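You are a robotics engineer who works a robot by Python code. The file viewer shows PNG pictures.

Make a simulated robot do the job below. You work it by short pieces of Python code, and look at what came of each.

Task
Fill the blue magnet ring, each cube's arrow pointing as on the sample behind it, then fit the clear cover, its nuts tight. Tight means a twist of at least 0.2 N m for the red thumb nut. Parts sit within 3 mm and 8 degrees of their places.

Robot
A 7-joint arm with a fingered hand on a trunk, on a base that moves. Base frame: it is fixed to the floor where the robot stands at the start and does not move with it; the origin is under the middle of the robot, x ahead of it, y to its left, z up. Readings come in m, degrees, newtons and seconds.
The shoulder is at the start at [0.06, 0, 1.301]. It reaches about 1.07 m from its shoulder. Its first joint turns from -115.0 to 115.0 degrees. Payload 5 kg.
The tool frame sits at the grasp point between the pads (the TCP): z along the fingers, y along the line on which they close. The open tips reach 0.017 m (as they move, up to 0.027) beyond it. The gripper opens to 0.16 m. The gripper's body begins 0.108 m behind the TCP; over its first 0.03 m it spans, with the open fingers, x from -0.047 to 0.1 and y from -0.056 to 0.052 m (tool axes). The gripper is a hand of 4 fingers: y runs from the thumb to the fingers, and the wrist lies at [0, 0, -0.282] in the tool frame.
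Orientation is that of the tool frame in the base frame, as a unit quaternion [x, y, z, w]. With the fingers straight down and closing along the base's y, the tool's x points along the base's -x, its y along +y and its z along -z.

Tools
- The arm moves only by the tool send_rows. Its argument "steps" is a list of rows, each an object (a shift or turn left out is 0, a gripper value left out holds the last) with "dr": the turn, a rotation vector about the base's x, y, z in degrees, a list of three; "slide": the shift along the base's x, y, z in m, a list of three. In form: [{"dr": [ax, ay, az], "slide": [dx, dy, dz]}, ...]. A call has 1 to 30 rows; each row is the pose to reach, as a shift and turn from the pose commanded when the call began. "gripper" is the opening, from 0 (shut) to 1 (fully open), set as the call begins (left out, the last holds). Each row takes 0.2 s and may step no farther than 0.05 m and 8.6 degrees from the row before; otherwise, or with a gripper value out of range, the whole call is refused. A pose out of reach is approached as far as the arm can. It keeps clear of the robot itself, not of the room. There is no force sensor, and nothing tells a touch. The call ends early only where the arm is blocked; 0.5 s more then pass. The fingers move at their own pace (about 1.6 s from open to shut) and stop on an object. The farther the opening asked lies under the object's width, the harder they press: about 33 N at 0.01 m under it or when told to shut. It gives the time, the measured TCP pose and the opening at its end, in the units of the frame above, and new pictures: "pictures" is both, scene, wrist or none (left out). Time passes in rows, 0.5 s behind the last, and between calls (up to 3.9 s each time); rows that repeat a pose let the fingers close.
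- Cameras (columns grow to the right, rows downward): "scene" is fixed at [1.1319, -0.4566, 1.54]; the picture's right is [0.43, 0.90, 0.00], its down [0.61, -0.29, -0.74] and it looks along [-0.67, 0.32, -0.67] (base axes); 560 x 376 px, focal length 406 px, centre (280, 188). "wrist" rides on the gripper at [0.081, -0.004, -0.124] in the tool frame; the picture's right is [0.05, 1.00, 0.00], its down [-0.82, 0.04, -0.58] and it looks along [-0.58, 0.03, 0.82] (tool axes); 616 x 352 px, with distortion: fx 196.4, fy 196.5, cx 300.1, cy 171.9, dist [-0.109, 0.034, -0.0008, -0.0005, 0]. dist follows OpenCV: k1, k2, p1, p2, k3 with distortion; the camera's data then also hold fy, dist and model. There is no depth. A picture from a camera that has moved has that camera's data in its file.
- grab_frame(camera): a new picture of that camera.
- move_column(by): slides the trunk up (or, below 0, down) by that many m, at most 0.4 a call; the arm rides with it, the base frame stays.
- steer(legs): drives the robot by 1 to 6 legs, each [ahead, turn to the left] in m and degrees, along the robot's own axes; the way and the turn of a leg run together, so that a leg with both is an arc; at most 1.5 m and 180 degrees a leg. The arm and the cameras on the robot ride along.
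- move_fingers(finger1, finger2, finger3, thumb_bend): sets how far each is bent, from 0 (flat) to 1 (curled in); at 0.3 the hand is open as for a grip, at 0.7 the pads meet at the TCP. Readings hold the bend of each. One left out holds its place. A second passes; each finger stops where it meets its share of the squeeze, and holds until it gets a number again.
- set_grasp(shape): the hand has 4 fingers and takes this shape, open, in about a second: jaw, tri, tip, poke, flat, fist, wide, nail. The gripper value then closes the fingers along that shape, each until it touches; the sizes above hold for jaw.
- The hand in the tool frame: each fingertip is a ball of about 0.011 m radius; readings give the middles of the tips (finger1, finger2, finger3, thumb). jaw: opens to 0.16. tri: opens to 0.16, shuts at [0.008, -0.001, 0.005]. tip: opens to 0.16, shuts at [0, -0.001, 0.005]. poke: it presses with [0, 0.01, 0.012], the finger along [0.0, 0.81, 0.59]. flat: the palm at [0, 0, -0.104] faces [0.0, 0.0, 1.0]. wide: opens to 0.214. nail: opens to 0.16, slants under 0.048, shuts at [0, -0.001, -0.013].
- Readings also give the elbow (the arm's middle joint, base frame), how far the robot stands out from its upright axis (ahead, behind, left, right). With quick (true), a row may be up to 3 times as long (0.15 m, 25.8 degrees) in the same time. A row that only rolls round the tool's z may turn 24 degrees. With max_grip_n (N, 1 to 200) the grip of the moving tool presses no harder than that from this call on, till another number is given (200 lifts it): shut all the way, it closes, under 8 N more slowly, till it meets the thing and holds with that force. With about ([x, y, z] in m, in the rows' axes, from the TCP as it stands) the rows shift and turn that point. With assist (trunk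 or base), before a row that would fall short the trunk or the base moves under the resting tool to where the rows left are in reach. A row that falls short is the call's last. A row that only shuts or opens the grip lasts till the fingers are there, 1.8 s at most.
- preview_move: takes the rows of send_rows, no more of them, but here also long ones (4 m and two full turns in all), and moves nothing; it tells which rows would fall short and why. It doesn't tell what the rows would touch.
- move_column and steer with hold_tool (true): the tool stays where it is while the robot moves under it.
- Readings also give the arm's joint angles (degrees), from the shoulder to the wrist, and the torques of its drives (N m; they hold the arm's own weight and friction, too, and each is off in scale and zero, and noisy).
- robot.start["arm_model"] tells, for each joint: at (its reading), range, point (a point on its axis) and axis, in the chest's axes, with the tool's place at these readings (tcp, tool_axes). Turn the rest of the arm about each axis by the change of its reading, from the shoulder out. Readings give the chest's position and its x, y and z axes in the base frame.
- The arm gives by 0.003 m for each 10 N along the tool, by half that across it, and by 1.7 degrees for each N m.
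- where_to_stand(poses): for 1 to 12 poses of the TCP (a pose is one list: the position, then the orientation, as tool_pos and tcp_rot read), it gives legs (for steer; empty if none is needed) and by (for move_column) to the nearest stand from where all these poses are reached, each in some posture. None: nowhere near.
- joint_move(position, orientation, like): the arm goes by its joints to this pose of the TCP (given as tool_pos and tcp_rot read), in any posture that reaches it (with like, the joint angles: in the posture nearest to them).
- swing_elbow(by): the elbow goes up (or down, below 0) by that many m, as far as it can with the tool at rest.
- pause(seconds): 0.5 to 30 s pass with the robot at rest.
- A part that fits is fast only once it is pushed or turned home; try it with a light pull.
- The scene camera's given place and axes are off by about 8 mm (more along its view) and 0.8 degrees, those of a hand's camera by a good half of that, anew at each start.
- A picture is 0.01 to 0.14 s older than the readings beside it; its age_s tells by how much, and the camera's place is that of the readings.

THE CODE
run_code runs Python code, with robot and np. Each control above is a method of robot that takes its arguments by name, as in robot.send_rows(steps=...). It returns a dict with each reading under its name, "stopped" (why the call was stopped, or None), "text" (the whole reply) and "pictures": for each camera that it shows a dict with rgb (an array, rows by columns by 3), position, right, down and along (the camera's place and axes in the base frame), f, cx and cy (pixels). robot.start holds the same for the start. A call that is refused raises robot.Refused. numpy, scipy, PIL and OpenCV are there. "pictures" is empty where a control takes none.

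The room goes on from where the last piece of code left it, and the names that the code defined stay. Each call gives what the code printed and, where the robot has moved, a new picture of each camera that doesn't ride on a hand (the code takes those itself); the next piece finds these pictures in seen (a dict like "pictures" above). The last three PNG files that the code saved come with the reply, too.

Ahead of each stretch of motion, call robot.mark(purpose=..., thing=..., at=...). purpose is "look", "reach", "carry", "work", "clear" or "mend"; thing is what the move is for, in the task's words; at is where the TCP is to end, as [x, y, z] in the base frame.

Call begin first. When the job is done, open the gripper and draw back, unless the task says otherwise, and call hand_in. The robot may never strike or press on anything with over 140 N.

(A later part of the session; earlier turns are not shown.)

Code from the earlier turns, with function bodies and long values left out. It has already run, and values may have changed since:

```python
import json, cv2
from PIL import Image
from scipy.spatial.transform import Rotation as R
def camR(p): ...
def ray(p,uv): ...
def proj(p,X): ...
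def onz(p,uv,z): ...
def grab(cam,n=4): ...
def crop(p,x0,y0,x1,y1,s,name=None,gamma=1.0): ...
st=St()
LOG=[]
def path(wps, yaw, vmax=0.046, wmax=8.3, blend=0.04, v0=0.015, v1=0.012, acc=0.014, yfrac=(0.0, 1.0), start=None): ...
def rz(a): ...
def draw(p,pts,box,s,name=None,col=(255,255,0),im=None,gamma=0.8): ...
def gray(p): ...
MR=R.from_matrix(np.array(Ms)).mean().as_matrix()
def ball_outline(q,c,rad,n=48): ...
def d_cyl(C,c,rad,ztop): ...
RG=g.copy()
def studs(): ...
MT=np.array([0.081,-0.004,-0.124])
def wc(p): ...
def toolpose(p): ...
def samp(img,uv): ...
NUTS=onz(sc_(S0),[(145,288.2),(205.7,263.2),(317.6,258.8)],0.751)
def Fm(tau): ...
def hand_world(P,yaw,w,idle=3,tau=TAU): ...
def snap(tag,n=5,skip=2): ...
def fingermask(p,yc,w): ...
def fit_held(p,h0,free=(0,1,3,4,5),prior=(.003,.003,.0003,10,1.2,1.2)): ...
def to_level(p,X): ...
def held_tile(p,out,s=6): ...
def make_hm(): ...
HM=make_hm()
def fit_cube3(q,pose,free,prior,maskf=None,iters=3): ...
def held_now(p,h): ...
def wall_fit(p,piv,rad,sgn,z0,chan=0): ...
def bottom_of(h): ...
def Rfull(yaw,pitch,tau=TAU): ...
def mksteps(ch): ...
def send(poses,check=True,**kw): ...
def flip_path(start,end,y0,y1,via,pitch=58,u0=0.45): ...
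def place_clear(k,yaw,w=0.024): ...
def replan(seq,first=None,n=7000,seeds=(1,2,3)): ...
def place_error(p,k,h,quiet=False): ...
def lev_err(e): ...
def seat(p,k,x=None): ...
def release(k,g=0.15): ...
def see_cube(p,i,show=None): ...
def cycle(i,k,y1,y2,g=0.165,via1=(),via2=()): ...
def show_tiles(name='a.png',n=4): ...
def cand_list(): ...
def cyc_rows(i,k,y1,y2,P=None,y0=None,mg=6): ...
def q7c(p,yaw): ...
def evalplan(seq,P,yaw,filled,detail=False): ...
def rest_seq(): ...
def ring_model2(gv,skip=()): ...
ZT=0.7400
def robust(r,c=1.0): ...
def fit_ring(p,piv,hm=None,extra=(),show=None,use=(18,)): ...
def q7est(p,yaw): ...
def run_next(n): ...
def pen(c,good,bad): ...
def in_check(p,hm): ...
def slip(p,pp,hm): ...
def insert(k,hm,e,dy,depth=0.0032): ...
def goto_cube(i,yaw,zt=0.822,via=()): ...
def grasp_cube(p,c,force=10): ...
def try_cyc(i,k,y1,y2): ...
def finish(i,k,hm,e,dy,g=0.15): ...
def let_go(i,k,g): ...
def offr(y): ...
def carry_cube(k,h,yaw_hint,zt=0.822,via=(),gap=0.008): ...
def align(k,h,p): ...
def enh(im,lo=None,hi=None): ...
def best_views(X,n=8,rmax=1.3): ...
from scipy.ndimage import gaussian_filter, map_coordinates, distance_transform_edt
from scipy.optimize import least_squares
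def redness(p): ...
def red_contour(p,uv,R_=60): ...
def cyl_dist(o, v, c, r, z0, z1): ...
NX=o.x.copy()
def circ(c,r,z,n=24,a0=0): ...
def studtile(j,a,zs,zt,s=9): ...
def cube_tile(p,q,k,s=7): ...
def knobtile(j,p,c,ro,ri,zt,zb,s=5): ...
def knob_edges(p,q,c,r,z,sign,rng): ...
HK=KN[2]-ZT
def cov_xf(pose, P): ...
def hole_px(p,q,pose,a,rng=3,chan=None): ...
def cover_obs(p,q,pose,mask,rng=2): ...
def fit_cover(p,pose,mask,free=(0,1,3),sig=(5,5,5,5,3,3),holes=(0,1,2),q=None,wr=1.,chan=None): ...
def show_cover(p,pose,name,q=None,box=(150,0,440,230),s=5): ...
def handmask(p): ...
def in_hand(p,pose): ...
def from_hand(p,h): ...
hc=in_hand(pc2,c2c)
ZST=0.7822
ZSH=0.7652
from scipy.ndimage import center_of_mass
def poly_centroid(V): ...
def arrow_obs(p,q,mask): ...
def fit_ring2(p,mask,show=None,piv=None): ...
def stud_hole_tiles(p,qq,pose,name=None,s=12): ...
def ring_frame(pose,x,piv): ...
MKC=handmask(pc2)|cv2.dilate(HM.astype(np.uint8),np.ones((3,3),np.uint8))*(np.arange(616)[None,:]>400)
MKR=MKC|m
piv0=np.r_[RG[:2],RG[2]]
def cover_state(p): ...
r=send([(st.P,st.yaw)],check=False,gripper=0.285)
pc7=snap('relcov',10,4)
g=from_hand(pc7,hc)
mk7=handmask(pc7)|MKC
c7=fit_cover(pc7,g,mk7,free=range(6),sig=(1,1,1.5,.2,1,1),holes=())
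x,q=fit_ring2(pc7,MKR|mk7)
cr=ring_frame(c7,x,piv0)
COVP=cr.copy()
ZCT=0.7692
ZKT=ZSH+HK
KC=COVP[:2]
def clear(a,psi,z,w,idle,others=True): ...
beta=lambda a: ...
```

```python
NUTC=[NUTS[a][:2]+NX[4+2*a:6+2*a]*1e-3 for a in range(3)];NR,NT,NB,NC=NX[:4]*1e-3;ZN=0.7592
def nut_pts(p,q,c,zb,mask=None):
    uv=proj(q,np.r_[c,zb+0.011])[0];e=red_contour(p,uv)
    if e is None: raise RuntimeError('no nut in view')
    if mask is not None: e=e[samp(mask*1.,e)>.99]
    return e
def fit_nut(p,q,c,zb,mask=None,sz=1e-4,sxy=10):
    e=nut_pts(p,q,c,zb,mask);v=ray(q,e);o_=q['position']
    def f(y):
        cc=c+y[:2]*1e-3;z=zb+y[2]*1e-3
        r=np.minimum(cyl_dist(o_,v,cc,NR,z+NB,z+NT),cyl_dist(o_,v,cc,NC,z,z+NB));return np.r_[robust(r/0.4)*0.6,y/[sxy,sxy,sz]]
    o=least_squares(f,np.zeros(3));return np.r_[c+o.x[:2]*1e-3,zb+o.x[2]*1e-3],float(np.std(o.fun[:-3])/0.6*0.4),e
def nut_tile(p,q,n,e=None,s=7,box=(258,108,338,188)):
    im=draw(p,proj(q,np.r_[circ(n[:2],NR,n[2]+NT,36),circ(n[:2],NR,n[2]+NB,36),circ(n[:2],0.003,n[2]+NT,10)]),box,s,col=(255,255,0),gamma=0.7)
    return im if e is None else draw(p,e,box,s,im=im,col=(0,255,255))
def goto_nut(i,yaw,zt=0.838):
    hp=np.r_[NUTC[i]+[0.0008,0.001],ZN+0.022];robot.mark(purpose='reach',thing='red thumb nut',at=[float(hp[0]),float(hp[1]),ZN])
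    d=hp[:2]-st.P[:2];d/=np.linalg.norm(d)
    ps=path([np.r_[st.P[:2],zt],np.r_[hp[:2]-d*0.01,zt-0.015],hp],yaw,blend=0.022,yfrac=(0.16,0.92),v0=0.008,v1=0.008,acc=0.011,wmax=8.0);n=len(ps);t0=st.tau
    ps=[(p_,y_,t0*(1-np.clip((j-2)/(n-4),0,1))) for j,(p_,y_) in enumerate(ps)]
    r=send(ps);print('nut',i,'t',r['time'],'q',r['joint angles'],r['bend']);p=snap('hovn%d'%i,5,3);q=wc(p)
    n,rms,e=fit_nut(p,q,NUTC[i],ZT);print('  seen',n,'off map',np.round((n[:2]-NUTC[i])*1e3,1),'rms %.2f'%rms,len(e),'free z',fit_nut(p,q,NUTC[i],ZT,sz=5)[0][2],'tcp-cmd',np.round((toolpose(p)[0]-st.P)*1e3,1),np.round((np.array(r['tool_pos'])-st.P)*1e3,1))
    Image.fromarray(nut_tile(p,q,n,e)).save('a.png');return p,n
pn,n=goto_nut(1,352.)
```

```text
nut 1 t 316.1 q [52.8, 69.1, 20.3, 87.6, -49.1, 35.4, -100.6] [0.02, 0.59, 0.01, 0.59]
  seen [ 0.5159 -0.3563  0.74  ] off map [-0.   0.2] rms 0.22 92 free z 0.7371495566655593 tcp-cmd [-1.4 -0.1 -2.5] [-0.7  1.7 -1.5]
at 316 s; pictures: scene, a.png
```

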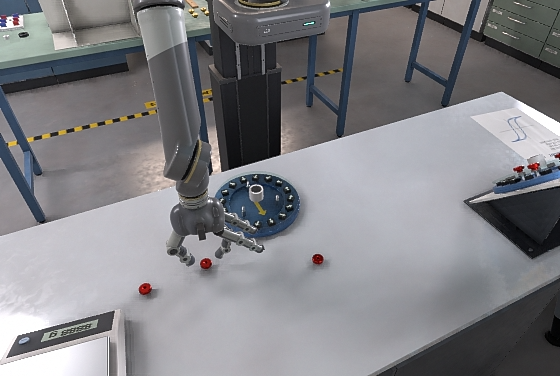

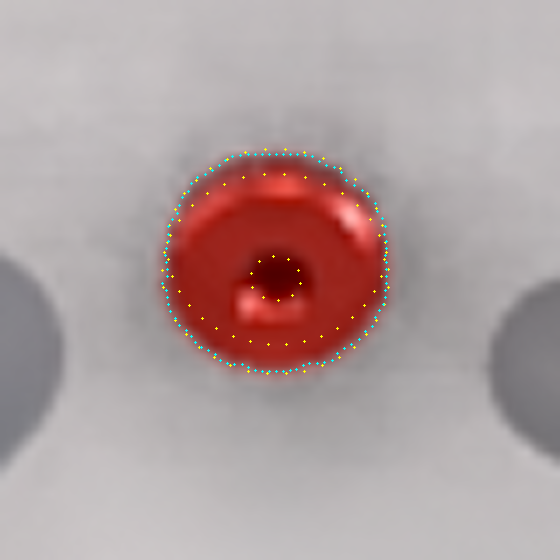

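```python
def zfix(p,offz=-0.0013):
    # camera with its height blended from picture pose, reading and command
    q=dict(wc(p));P,y,M=toolpose(p);z=(P[2]-0.0003+p['read']['tool_pos'][2]+2*(p['cmd'][0][2]+offz))/4
    q['position']=q['position']+[0,0,z-P[2]];return q,np.r_[P[:2],z],y
def down_nut(p,i):
    q,P,y=zfix(p);n,rms,e=fit_nut(p,q,NUTC[i],ZT);cmd=np.r_[st.P[:2]+n[:2]-rz(y)@[0,-0.0004]-P[:2],ZN-(P[2]-st.P[2])];z0=st.P[2];print('shift',(cmd-st.P)*1e3)
    ps=[(np.r_[st.P[:2]+(cmd[:2]-st.P[:2])*min(1,f*3),z0+(cmd[2]-z0)*f],st.yaw) for f in(0.2,0.55,0.85,0.97,1.0)]
    r=send(ps,gripper=0.235);st.g=0.235;p=snap('pren%d'%i,5,2);q,P,y=zfix(p);n,rms,e=fit_nut(p,q,NUTC[i],ZT)
    print('  w',r['width'],'tq',r['joint torques'],'z',P[2],toolpose(p)[0][2],r['tool_pos'][2],'nut rel',np.round(rz(-y)@(n[:2]-P[:2])*1e3,2),'rms %.2f'%rms,'free z',fit_nut(p,q,NUTC[i],ZT,sz=5)[0][2],r['fingertips'])
    Image.fromarray(nut_tile(p,q,n,e)).save('a.png');return p
pn1=down_nut(pn,1);print(pn['read']['joint torques'])
```

```text
shift [  1.0451  -0.305  -20.2842]
  w 0.0369 tq [0.98, -34.77, 4.46, -6.4, 0.31, -0.09, 0.07] z 0.7595060970808005 0.7599928076086732 0.7591 nut rel [-1.19  0.36] rms 0.36 free z 0.7375237450194642 [[0.0303, 0.1229, -0.0127], [-0.0002, 0.0287, 0.006], [-0.0293, 0.1241, -0.0138], [0.0009, -0.0319, 0.0036]]
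[0.72, -34.97, 4.86, -5.92, 0.15, -0.11, 0.04]
at 318 s; pictures: scene, a.png
```

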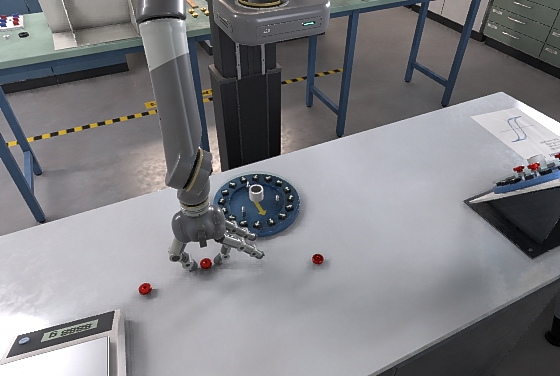

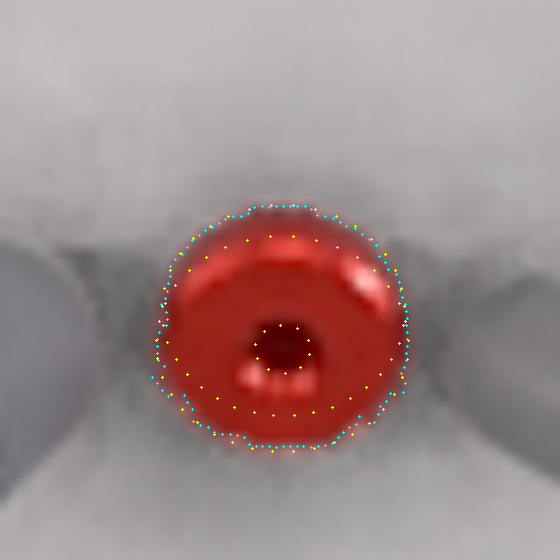

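```python
r=send([(st.P+np.r_[rz(st.yaw)@[-0.0009,0.0004],-0.0010],st.yaw)],max_grip_n=10);print(r['joint torques'],r['tool_pos'])
def fingers(f2,th):
    r=robot.move_fingers(finger1=0.0,finger2=f2,finger3=0.0,thumb_bend=th);st.last=r
    if r['stopped']: print(r['text'])
    return r
r=fingers(0.72,0.72);print(r['text'])
pn2=snap('gripn1',5,2);crop(pn2,200,80,420,230,7,'a.png',gamma=0.7)
```

```text
[1.72, -34.86, 5.01, -5.82, 0.17, -0.04, 0.04] [0.5171, -0.3554, 0.7591]
time: 319.4
tool_pos: [0.517, -0.3553, 0.761]
tcp_rot: [0.069, 0.998, -0.002, 0.001]
width: 0.1321
shape: fingers
bend: [0.02, 0.62, 0.0, 0.67]
fingertips: [[0.0303, 0.1229, -0.0127], [0.0004, 0.0261, 0.0071], [-0.0301, 0.1248, -0.0139], [-0.0008, -0.0204, 0.0051]]
joint angles: [52.4, 71.7, 19.8, 85.5, -49.2, 34.6, -100.5]
joint torques: [1.41, -33.02, 4.63, -5.3, 0.26, 0.0, 0.01]
elbow: [0.301, -0.2932, 1.3691]
trunk travel left (down, up): [-0.89, 0.1]
robot x, y, heading: [0.0013, -0.0029, 0.1]
stands out: [0.577, 0.302, 0.345, 0.432]
chest position: [0.0004, 0.0001, 1.2811]
chest axes: [[1.0, -0.0001, 0.0001], [0.0001, 1.0, 0.0001], [-0.0001, -0.0001, 1.0]]
at 319 s; pictures: scene, a.png
```

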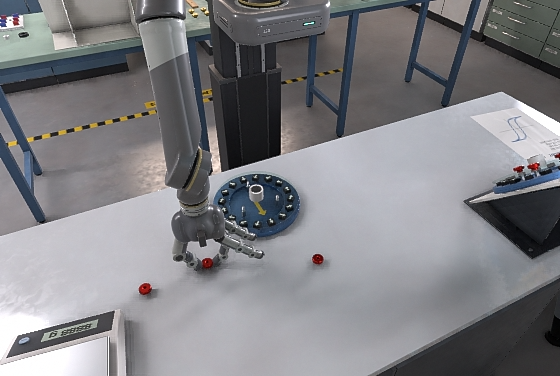

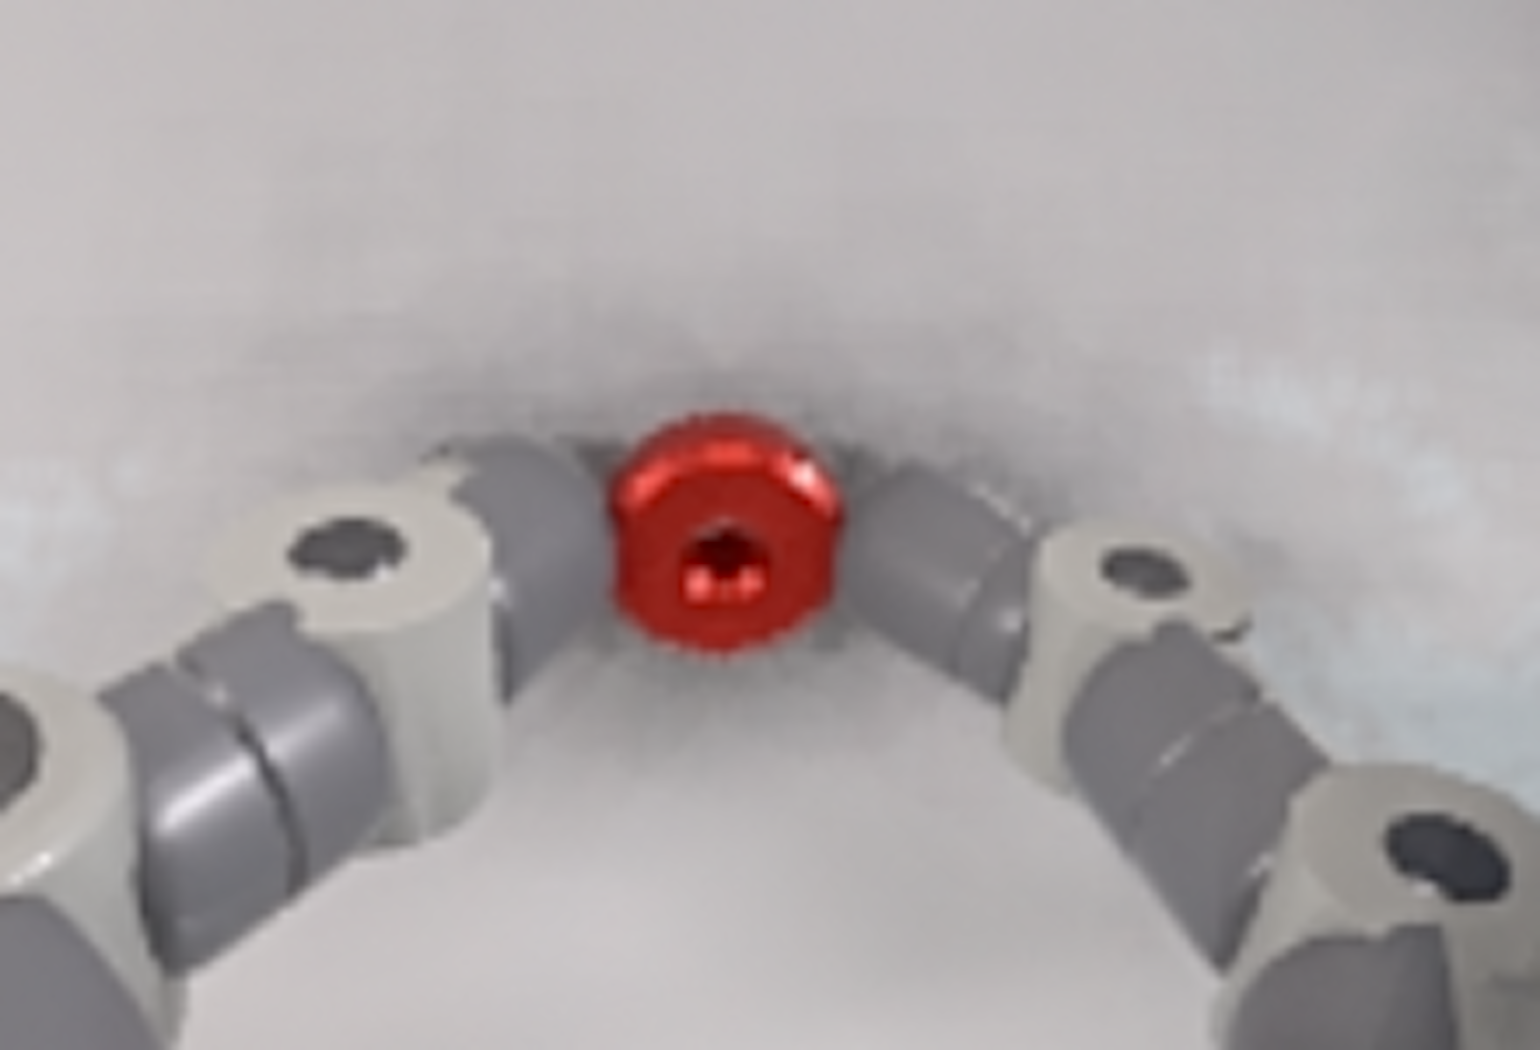

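```python
def tipmask(p,q=None):
    q=wc(p) if q is None else q;P,y,M=toolpose(p);P=P+(q['position']-wc(p)['position']);mk=np.ones(p['rgb'].shape[:2]);ft=p['read']['fingertips']
    for t,rad,sg in((ft[1],0.011,1),(ft[3],0.013,-1)):
        O=proj(q,ball_outline(q,P+M@[0,t[1],0.005],rad+0.0018));cv2.fillPoly(mk,[np.round(O).astype(np.int32)],0)
    return mk
def bore_px(p,uv):
    G=gaussian_filter(p['rgb'][...,0],0.6);u,v=int(round(uv[0])),int(round(uv[1]));s=G[v-7:v+8,u-7:u+8];W=np.clip(np.median(s)*0.8-s,0,None);c=center_of_mass(W);return np.array([c[1]+u-7,c[0]+v-7])
for p in (pn1,pn2):
    q,P,y=zfix(p);mk=tipmask(p,q);n,rms,e=fit_nut(p,q,NUTC[1],ZT,mk);nf=fit_nut(p,q,NUTC[1],ZT,mk,sz=5)[0]
    print('z',P[2],toolpose(p)[0][2],'rel',np.round(rz(-y)@(n[:2]-P[:2])*1e3,2),rms,len(e),'free z',nf[2],'bore',bore_px(p,proj(q,np.r_[n[:2],ZT+NT])[0])-proj(q,np.r_[n[:2],ZT+NT])[0],n)
Image.fromarray(np.hstack([nut_tile(pn2,q,n,e,s=10),crop(pn2,258,108,338,188,10,gamma=0.7)])).save('a.png')
```

```text
z 0.7595060970808005 0.7599928076086732 rel [-1.19  0.36] 0.3626228236699929 103 free z 0.7375237450194642 bore [ 0.1986 -0.6816] [ 0.516  -0.3565  0.74  ]
z 0.7596807962391925 0.7607916042422415 rel [-0.22  3.95] 0.25586826814322194 62 free z 0.7369851737439584 bore [ 0.5677 -0.4336] [ 0.5164 -0.3532  0.74  ]
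at 319 s; pictures: a.png
```

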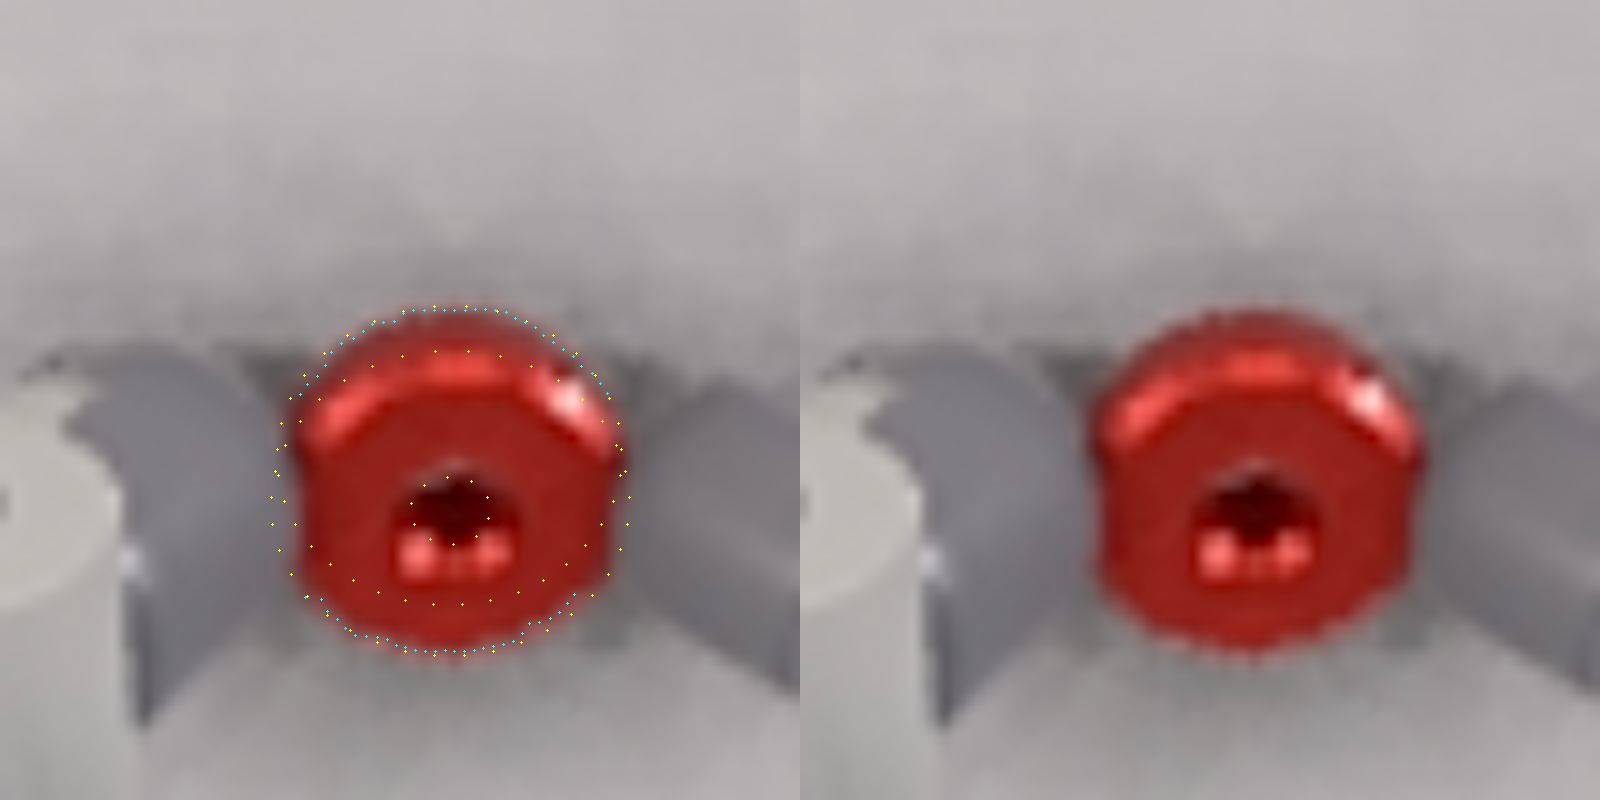

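```python
def carry_nut(a,hn,yaw,gap=0.007,zt=0.826,via=()):
    hp=np.r_[studs()[a]-rz(yaw)@hn[:2],ZST+gap-hn[2]]-offr(yaw);robot.mark(purpose='carry',thing='red thumb nut onto its stud',at=[float(hp[0]),float(hp[1]),float(hp[2]-gap-0.003)])
    ps=path([np.r_[st.P[:2],zt],*via,np.r_[hp[:2],zt],hp],yaw,blend=0.035,yfrac=(0.10,0.88),v0=0.008,v1=0.005,acc=0.009)
    r=send(ps);print('t',r['time'],'q',r['joint angles'],r['bend'],r['fingertips'],r['joint torques']);return snap('hovs%d'%a,8,3)
hn=np.array([-0.0002,0.0040,-0.0198])
ps1=carry_nut(2,hn,351.)
crop(ps1,100,0,500,280,4,'a.png',gamma=0.8)
```

```text
t 321.8 q [37.5, 53.8, 5.5, 121.7, -48.7, 7.6, -70.8] [0.02, 0.61, 0.0, 0.67] [[0.0303, 0.1229, -0.0127], [0.0003, 0.0268, 0.009], [-0.0301, 0.1248, -0.0139], [0.0005, -0.0189, 0.0048]] [1.41, -28.28, 1.95, -2.81, 0.13, 0.06, -0.04]
at 322 s; pictures: scene, a.png
```

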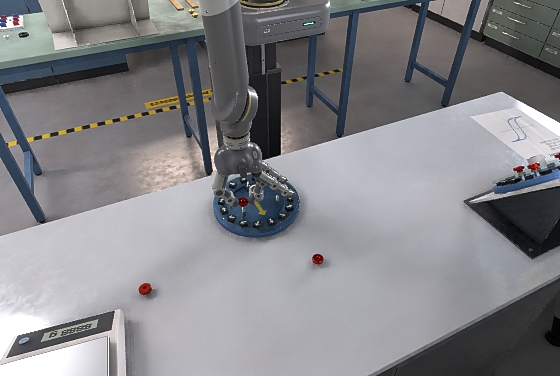

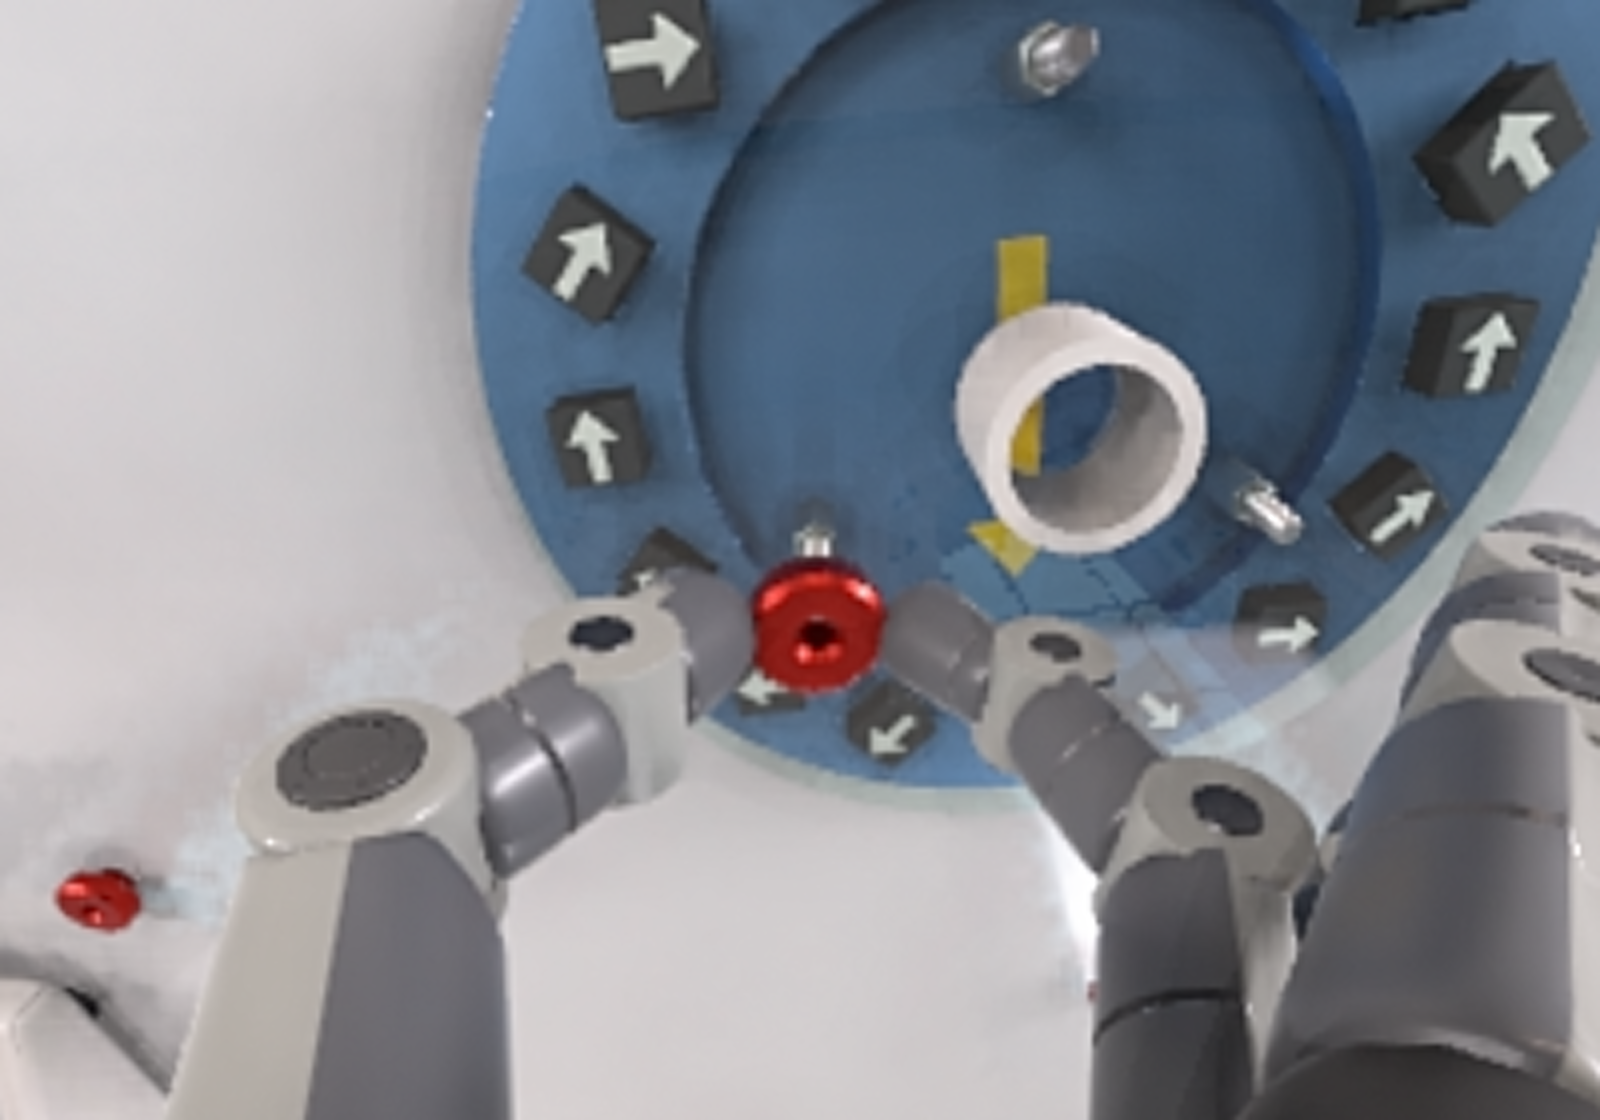

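```python
Image.fromarray(np.hstack([crop(pn2,268,118,338,188,12,gamma=0.7),crop(ps1,268,118,338,188,12,gamma=0.7)])).save('a.png')
S=grab('scene',6);crop(S,215,170,285,230,16,'b.png',gamma=0.7)
```

```text
at 322 s; pictures: a.png, b.png
```

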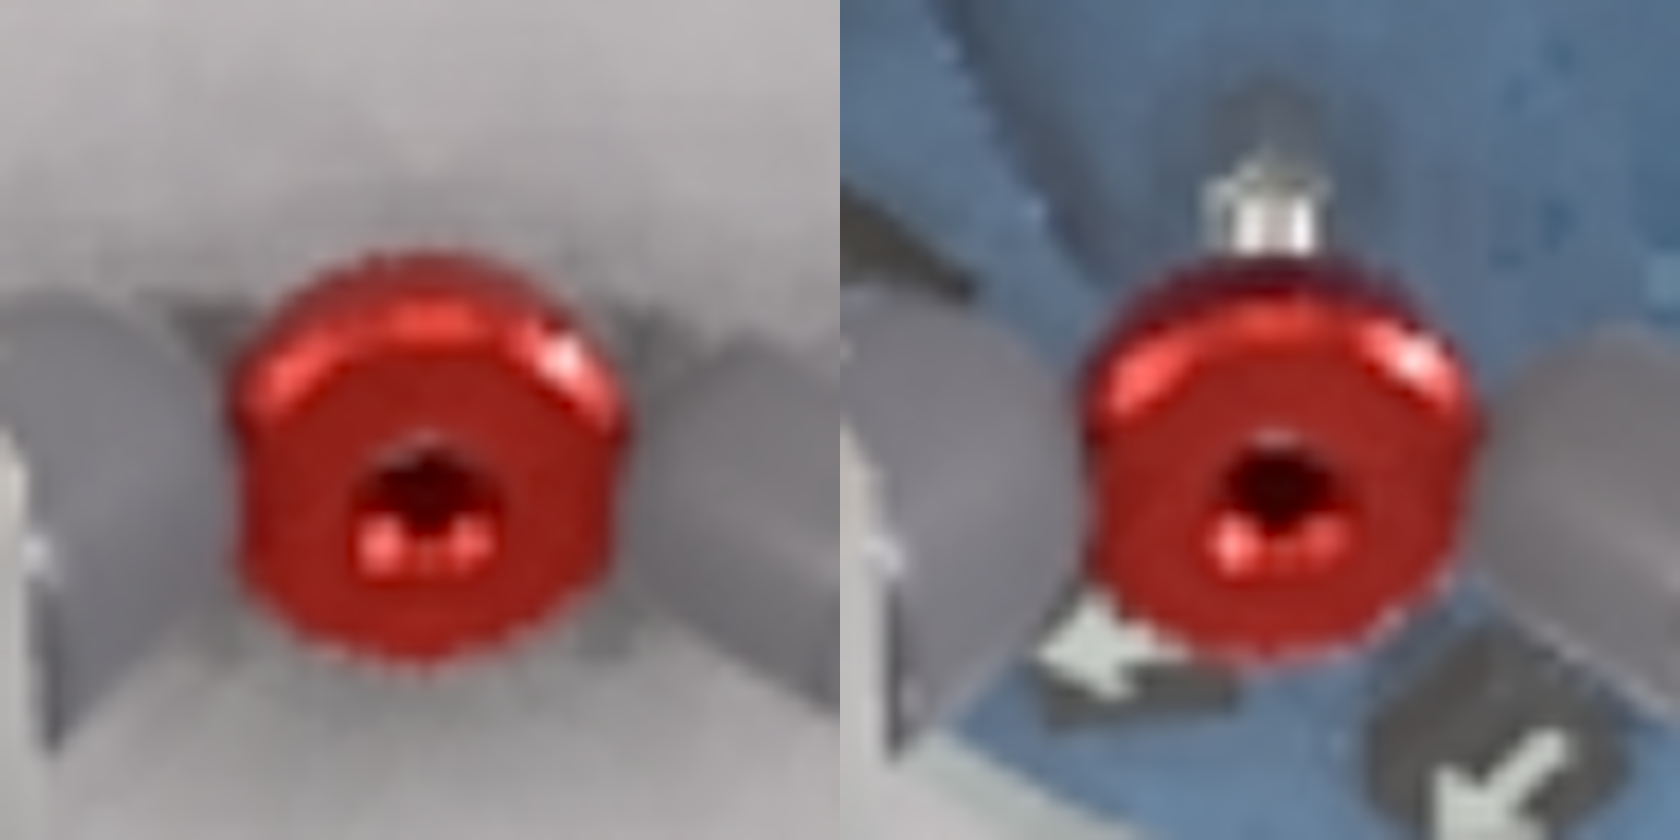

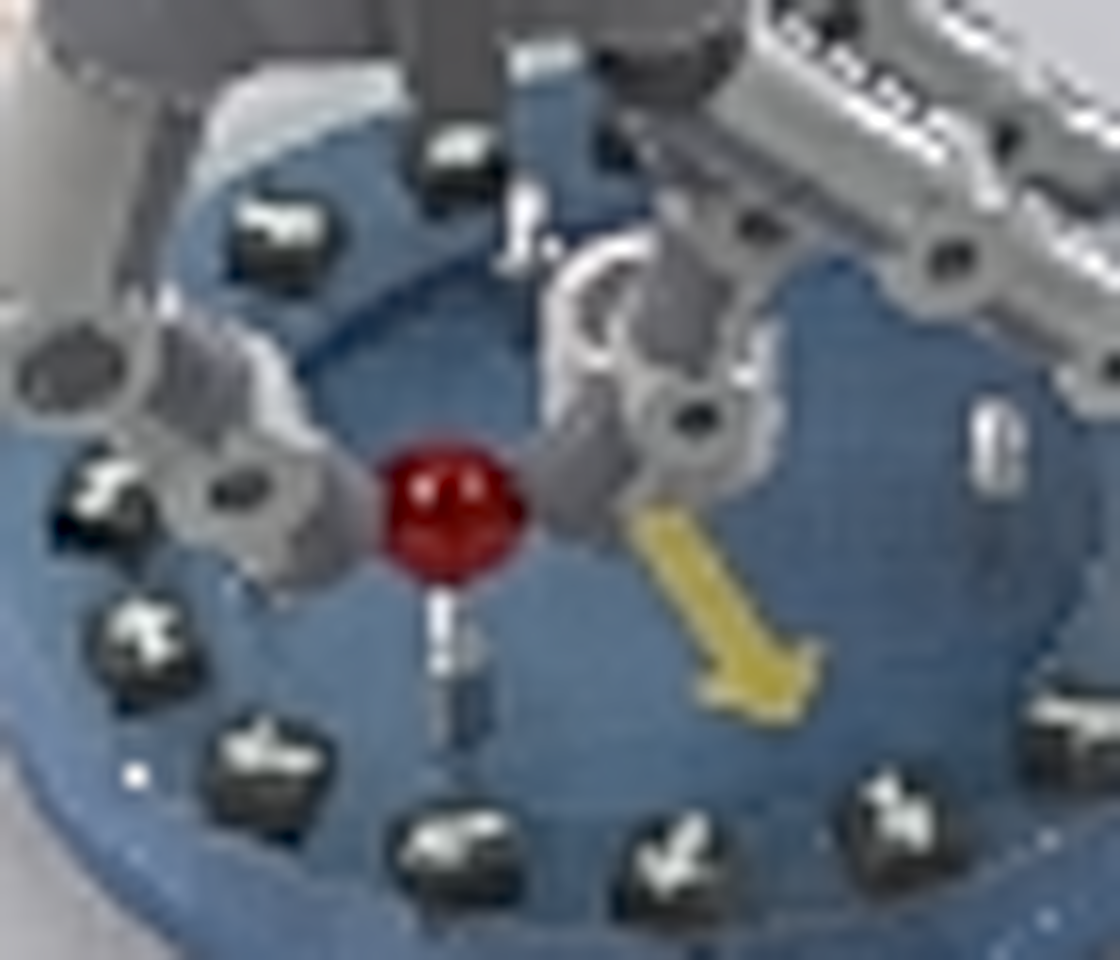

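```python
def nut_shift(p,ref,c,rad=12):
    A=ref['rgb'][...,0];B=p['rgb'][...,0];yy,xx=np.mgrid[-rad-2:rad+3,-rad:rad+1];m=(xx/rad)**2+(yy/(rad+2))**2<=1;X=xx[m]+c[0];Y=yy[m]+c[1]
    a=map_coordinates(gaussian_filter(A,.7),[Y,X],order=3);Bs=gaussian_filter(B,.7)
    o=least_squares(lambda y:(map_coordinates(Bs,[Y+y[1],X+y[0]],order=1)*y[2]+y[3]-a)/6,[0.3,0.1,1,0],loss='soft_l1');return o.x[:2]
def hand_mask2(p):
    m=cv2.dilate(HM.astype(np.uint8),np.ones((3,3),np.uint8));q=wc(p)
    for c,r_,z0,z1 in[(KC,0.02,ZCT,ZKT)]+[(s,0.0145,ZCT,ZCT+0.03) for s in studs()]:
        P=np.r_[circ(c,r_,z0),circ(c,r_,z1)];cz=(P-q['position'])@camR(q)
        if cz[:,2].min()>0.02 and (np.hypot(cz[:,0],cz[:,1])/cz[:,2]).max()<1.9: cv2.fillConvexPoly(m,cv2.convexHull(np.round(proj(q,P)).astype(np.int32)),1)
    return m
def nut_state(p,a,hn,show='a.png'):
    piv=np.r_[studs()[a],ZST];x,q=fit_ring2(p,hand_mask2(p),piv=piv);P,y,M=toolpose(p);Pr=P+(q['position']-wc(p)['position']);y-=x[3]
    Mr=camR(q)@MR.T;Pr=q['position']-Mr@MT;L=Mr@Fm(p['tau']).T
    g=Pr+L@hn;mk=tipmask(p,q);n,rms,e=fit_nut(p,q,g[:2],g[2],mk);nf=fit_nut(p,q,g[:2],g[2],mk,sz=5)[0]
    err=rz(-y)@(studs()[a]-n[:2])
    print('  %s: stud-nut (level mm)'%p['tag'],np.round(err*1e3,2),'gap %.2f'%((n[2]-ZST)*1e3),'in hand',np.round(L.T@(n-Pr)*1e3,2),'free dz %.1f rms %.2f'%((nf[2]-n[2])*1e3,rms),'tcp',np.round(Pr,4),'off',np.round((Pr-p['cmd'][0])*1e3,1),'yaw %.1f'%y)
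    box=(258,100,348,190);im=nut_tile(p,q,n,e,s=10,box=box);S_=studs()[a]
    draw(p,proj(q,np.r_[circ(S_,0.0024,ZST,12),circ(S_,0.0055,ZSH,16)]),box,10,show,im=im,col=(0,255,0));p['q']=q;p['Pr']=Pr
    return np.r_[studs()[a]-n[:2],ZST-n[2]],L.T@(n-Pr)
c0=proj(zfix(pn2)[0],np.r_[0.5164,-0.3532,ZT+NT])[0];print(nut_shift(ps1,pn2,c0))
e,h1=nut_state(ps1,2,hn)
```

```text
[ 0.8937 -0.0363]
  ring [ 1.44  1.96  0.27  0.04 -0.03 -0.04] sd [0.24 0.27 0.29 0.13 0.16 0.15] arrows 4 rms 0.27 rim 33
  hovs2: stud-nut (level mm) [-1.24  0.34] gap 5.04 in hand [ -3.1    2.76 -19.79] free dz -3.7 rms 0.38 tcp [ 0.4056 -0.2184  0.807 ] off [ 1.1 -1.  -3.5] yaw 351.2
at 322 s; pictures: a.png
```

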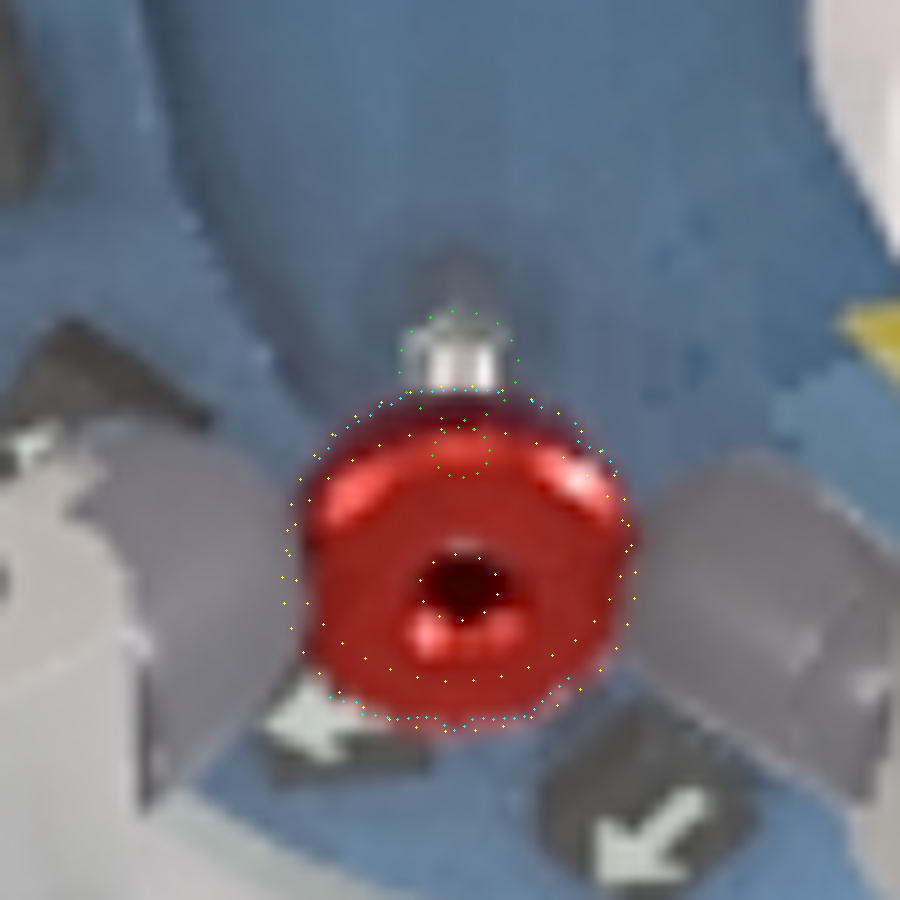

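```python
def nut_ref(p,i):
    q,P,y=zfix(p);n,rms,e=fit_nut(p,q,NUTC[i],ZT,tipmask(p,q));M=toolpose(p)[2];L=M@Fm(p['tau']).T
    return dict(p=p,c=proj(q,np.r_[n[:2],ZT+NT])[0],h=L.T@(n-P),rms=rms)
def nut_state(p,a,ref,show='a.png',dz=0):
    piv=np.r_[studs()[a],ZST];x,q=fit_ring2(p,hand_mask2(p),piv=piv);P,y,M=toolpose(p)
    Mx=R.from_rotvec([x[4],x[5],x[3]],degrees=True).as_matrix();Pr=Mx.T@(P-piv-x[:3]*1e-3)+piv;L=Mx.T@M@Fm(p['tau']).T;y-=x[3]
    g=Pr+L@ref['h']+[0,0,dz];sh=nut_shift(p,ref['p'],ref['c']);n=onz(q,[ref['c']+sh],g[2]+NT)[0]-[0,0,NT]
    err=rz(-y)@(studs()[a]-n[:2]);h=L.T@(n-Pr)
    print('  %s: stud-nut (level mm)'%p['tag'],np.round(err*1e3,2),'gap %.2f'%((n[2]-ZST)*1e3),'shift px',np.round(sh,2),'in hand',np.round(h*1e3,2),'tcp',np.round(Pr,4),'off',np.round((Pr-p['cmd'][0])*1e3,1),'yaw %.1f'%y)
    box=(258,100,348,190);im=nut_tile(p,q,n,None,s=10,box=box);S_=studs()[a]
    draw(p,proj(q,np.r_[circ(S_,0.0024,ZST,12),circ(S_,0.0055,ZSH,16)]),box,10,show,im=im,col=(0,255,0));p['q']=q;p['Pr']=Pr
    return np.r_[studs()[a]-n[:2],ZST-n[2]],h
ref=nut_ref(pn2,1);print(ref['h'],ref['c'])
e,h1=nut_state(ps1,2,ref)
```

```text
[-0.0003  0.004  -0.0197] [302.5481 158.6024]
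  ring [ 1.44  1.96  0.27  0.04 -0.03 -0.04] sd [0.24 0.27 0.29 0.13 0.16 0.15] arrows 4 rms 0.27 rim 33
  hovs2: stud-nut (level mm) [-0.37  0.63] gap 6.90 shift px [ 0.58 -0.02] in hand [ -0.28   4.51 -19.66] tcp [ 0.4018 -0.2198  0.8088] off [-2.7 -2.4 -1.7] yaw 351.2
at 322 s; pictures: a.png
```

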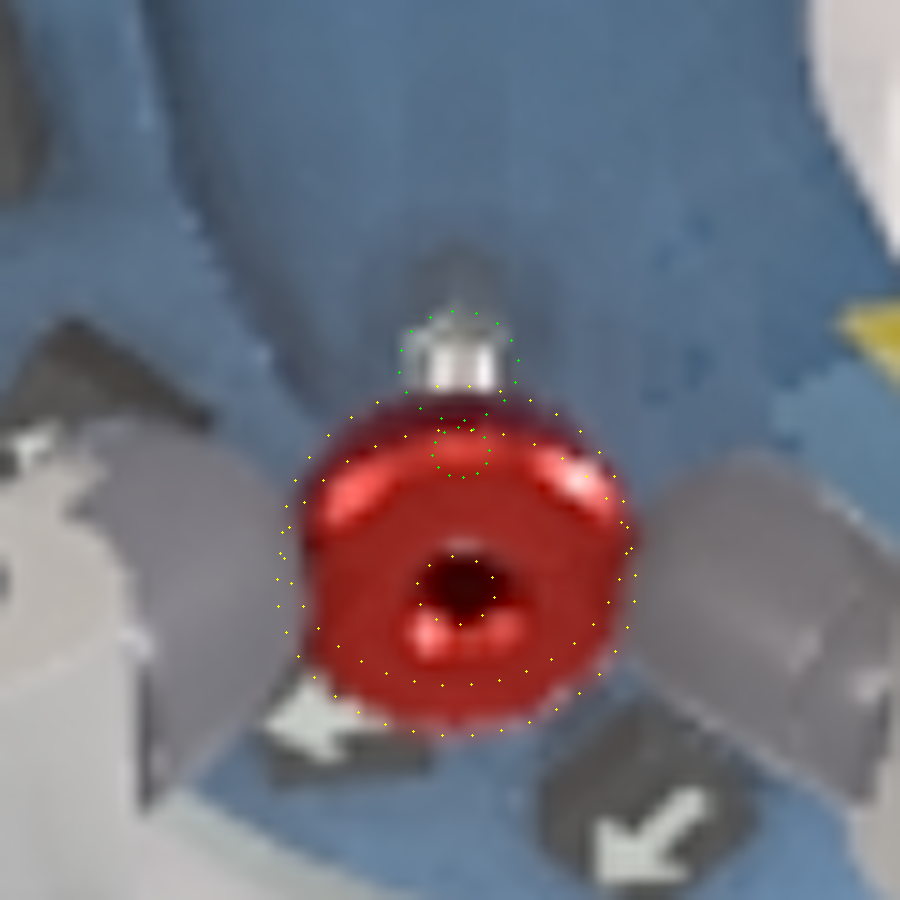

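```python
def nut_shift(p,ref,c,rad=12):
    A=gaussian_filter(gray(ref),.6);B=gaussian_filter(gray(p),.6);yy,xx=np.mgrid[-rad-2:rad+3,-rad:rad+1];m=(xx/rad)**2+(yy/(rad+2))**2<=1;X=xx[m]+c[0];Y=yy[m]+c[1]
    u0,v0=int(c[0])-30,int(c[1])-30;A=A[v0:v0+61,u0:u0+61];B=B[v0:v0+61,u0:u0+61];X=X-u0;Y=Y-v0
    a=map_coordinates(A,[Y,X],order=3)
    f=lambda y:(map_coordinates(B,[Y+y[1],X+y[0]],order=3)*y[2]+y[3]-a)/4
    g=[(np.abs(f([dx,dy,1,0])-np.median(f([dx,dy,1,0]))).sum(),dx,dy) for dx in range(-6,7) for dy in range(-6,7)];_,dx,dy=min(g)
    return least_squares(f,[dx+.01,dy+.01,1,0.1],loss='soft_l1',diff_step=1e-3).x[:2]
print(nut_shift(ps1,pn2,ref['c']),nut_shift(pn1,pn2,ref['c']))
t1=st.P+np.r_[rz(st.yaw)@[-0.0003,0.0002],-0.0055]
r=send([(np.r_[t1[:2],st.P[2]-0.0025],st.yaw),(t1+[0,0,0.0007],st.yaw),(t1,st.yaw)]);print(r['joint torques'])
ps2=snap('mouths2',8,3);e,h1=nut_state(ps2,2,ref)
```

```text
[ 1.0254 -0.1598] [-5.5194 -1.4114]
[0.9, -28.01, 0.59, -3.16, 0.24, -0.03, 0.09]
  ring [ 1.81  0.41  0.57  0.06 -0.04 -0.05] sd [0.23 0.27 0.28 0.12 0.16 0.14] arrows 4 rms 0.29 rim 32
  mouths2: stud-nut (level mm) [ 0.31 -0.37] gap 1.70 shift px [ 1.01 -0.14] in hand [ -0.43   4.83 -19.66] tcp [ 0.4013 -0.219   0.8036] off [-2.9 -1.9 -1.4] yaw 351.2
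at 323 s; pictures: scene, a.png
```

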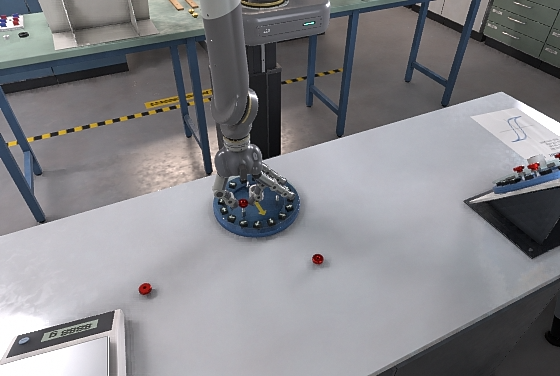

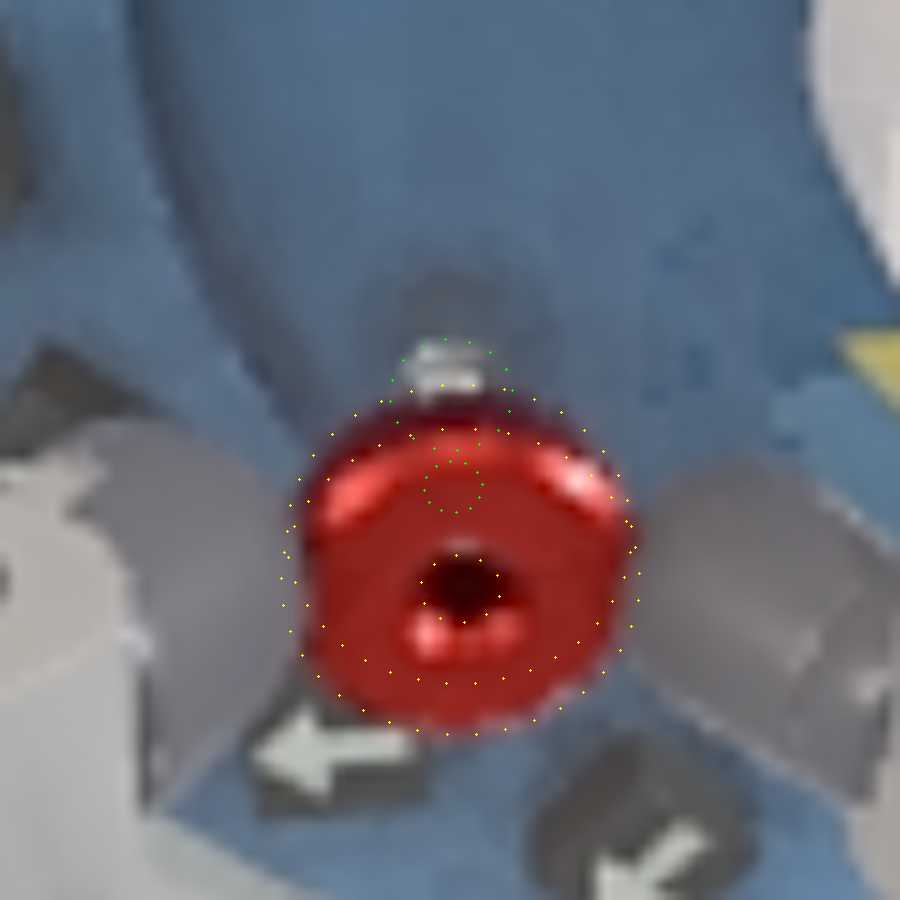

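```python
t1=st.P+np.r_[rz(st.yaw)@[0.0002,-0.0005],0]
r=send([(t1+[0,0,-d],st.yaw) for d in(0.0007,0.002,0.0035,0.0045)]);print(r['joint torques'],r['fingertips'])
ps3=snap('ins2',8,3);e,h1=nut_state(ps3,2,ref)
```

```text
[0.66, -28.67, 0.35, -2.74, 0.16, -0.1, 0.08] [[0.0303, 0.1229, -0.0127], [0.0003, 0.0268, 0.009], [-0.0301, 0.1248, -0.0139], [0.0005, -0.0189, 0.0048]]
  ring [ 1.66  1.18 -0.11  0.12 -0.04 -0.04] sd [0.23 0.27 0.27 0.12 0.16 0.14] arrows 4 rms 0.30 rim 33
  ins2: stud-nut (level mm) [ 0.24 -0.47] gap -2.88 shift px [ 1.23 -0.16] in hand [ -0.42   4.99 -19.66] tcp [ 0.4014 -0.2191  0.799 ] off [-3.  -1.4 -1.5] yaw 351.2
at 324 s; pictures: scene, a.png
```

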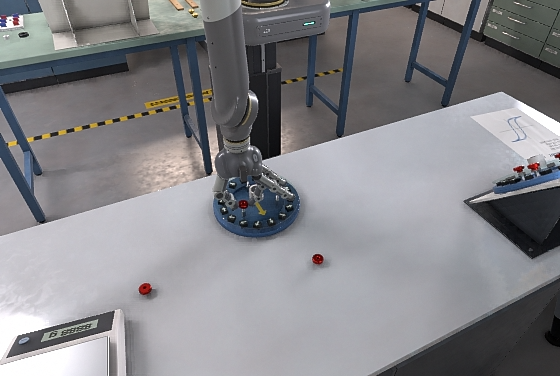

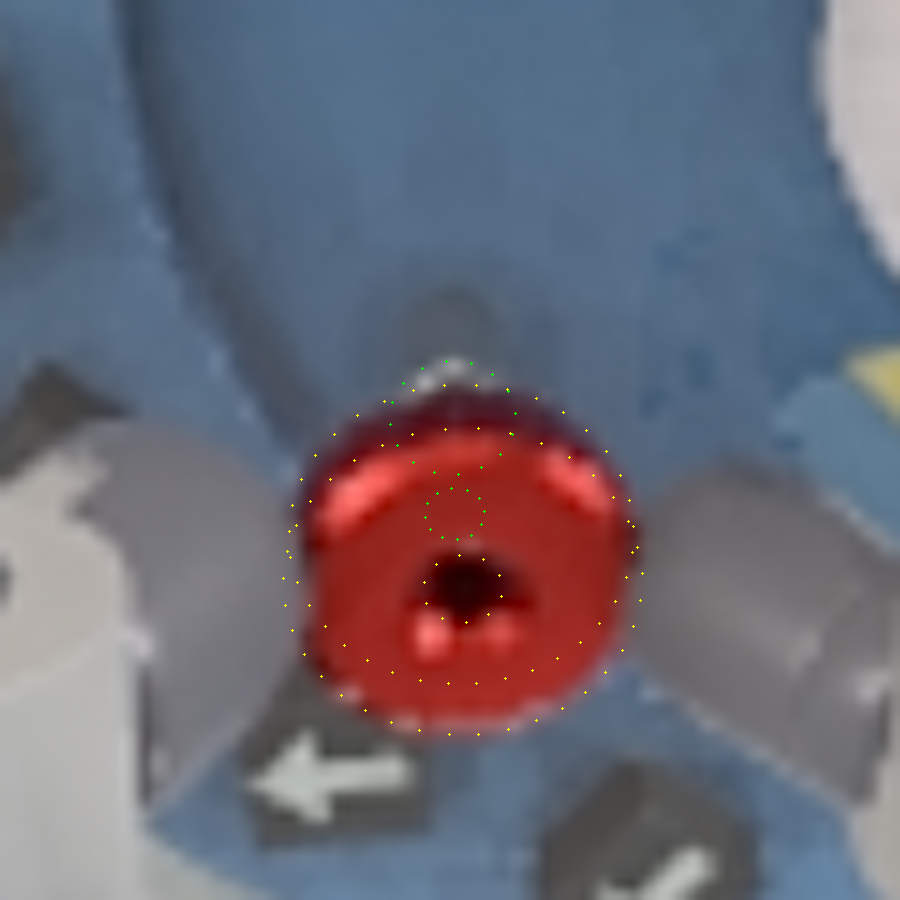

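```python
t1=st.P+np.r_[rz(st.yaw)@[0.0002,-0.0004],0]
r=send([(t1+[0,0,-d],st.yaw) for d in(0.001,0.0022,0.003)]);print(r['joint torques'],r['fingertips'])
ps4=snap('ins2',8,3);e,h1=nut_state(ps4,2,ref)
```

```text
[1.25, -28.64, 0.29, -3.52, 0.19, -0.25, 0.09] [[0.0303, 0.1229, -0.0127], [0.0003, 0.0268, 0.009], [-0.0301, 0.1248, -0.0139], [0.0005, -0.0189, 0.0048]]
  ring [ 1.85  0.77  0.3   0.12 -0.09 -0.02] sd [0.23 0.27 0.26 0.12 0.16 0.14] arrows 4 rms 0.27 rim 32
  ins2: stud-nut (level mm) [-0.07 -0.56] gap -5.65 shift px [ 1.3 -0.4] in hand [ -0.67   5.02 -19.66] tcp [ 0.4019 -0.2191  0.7962] off [-2.6 -1.  -1.3] yaw 351.2
at 325 s; pictures: scene, a.png
```

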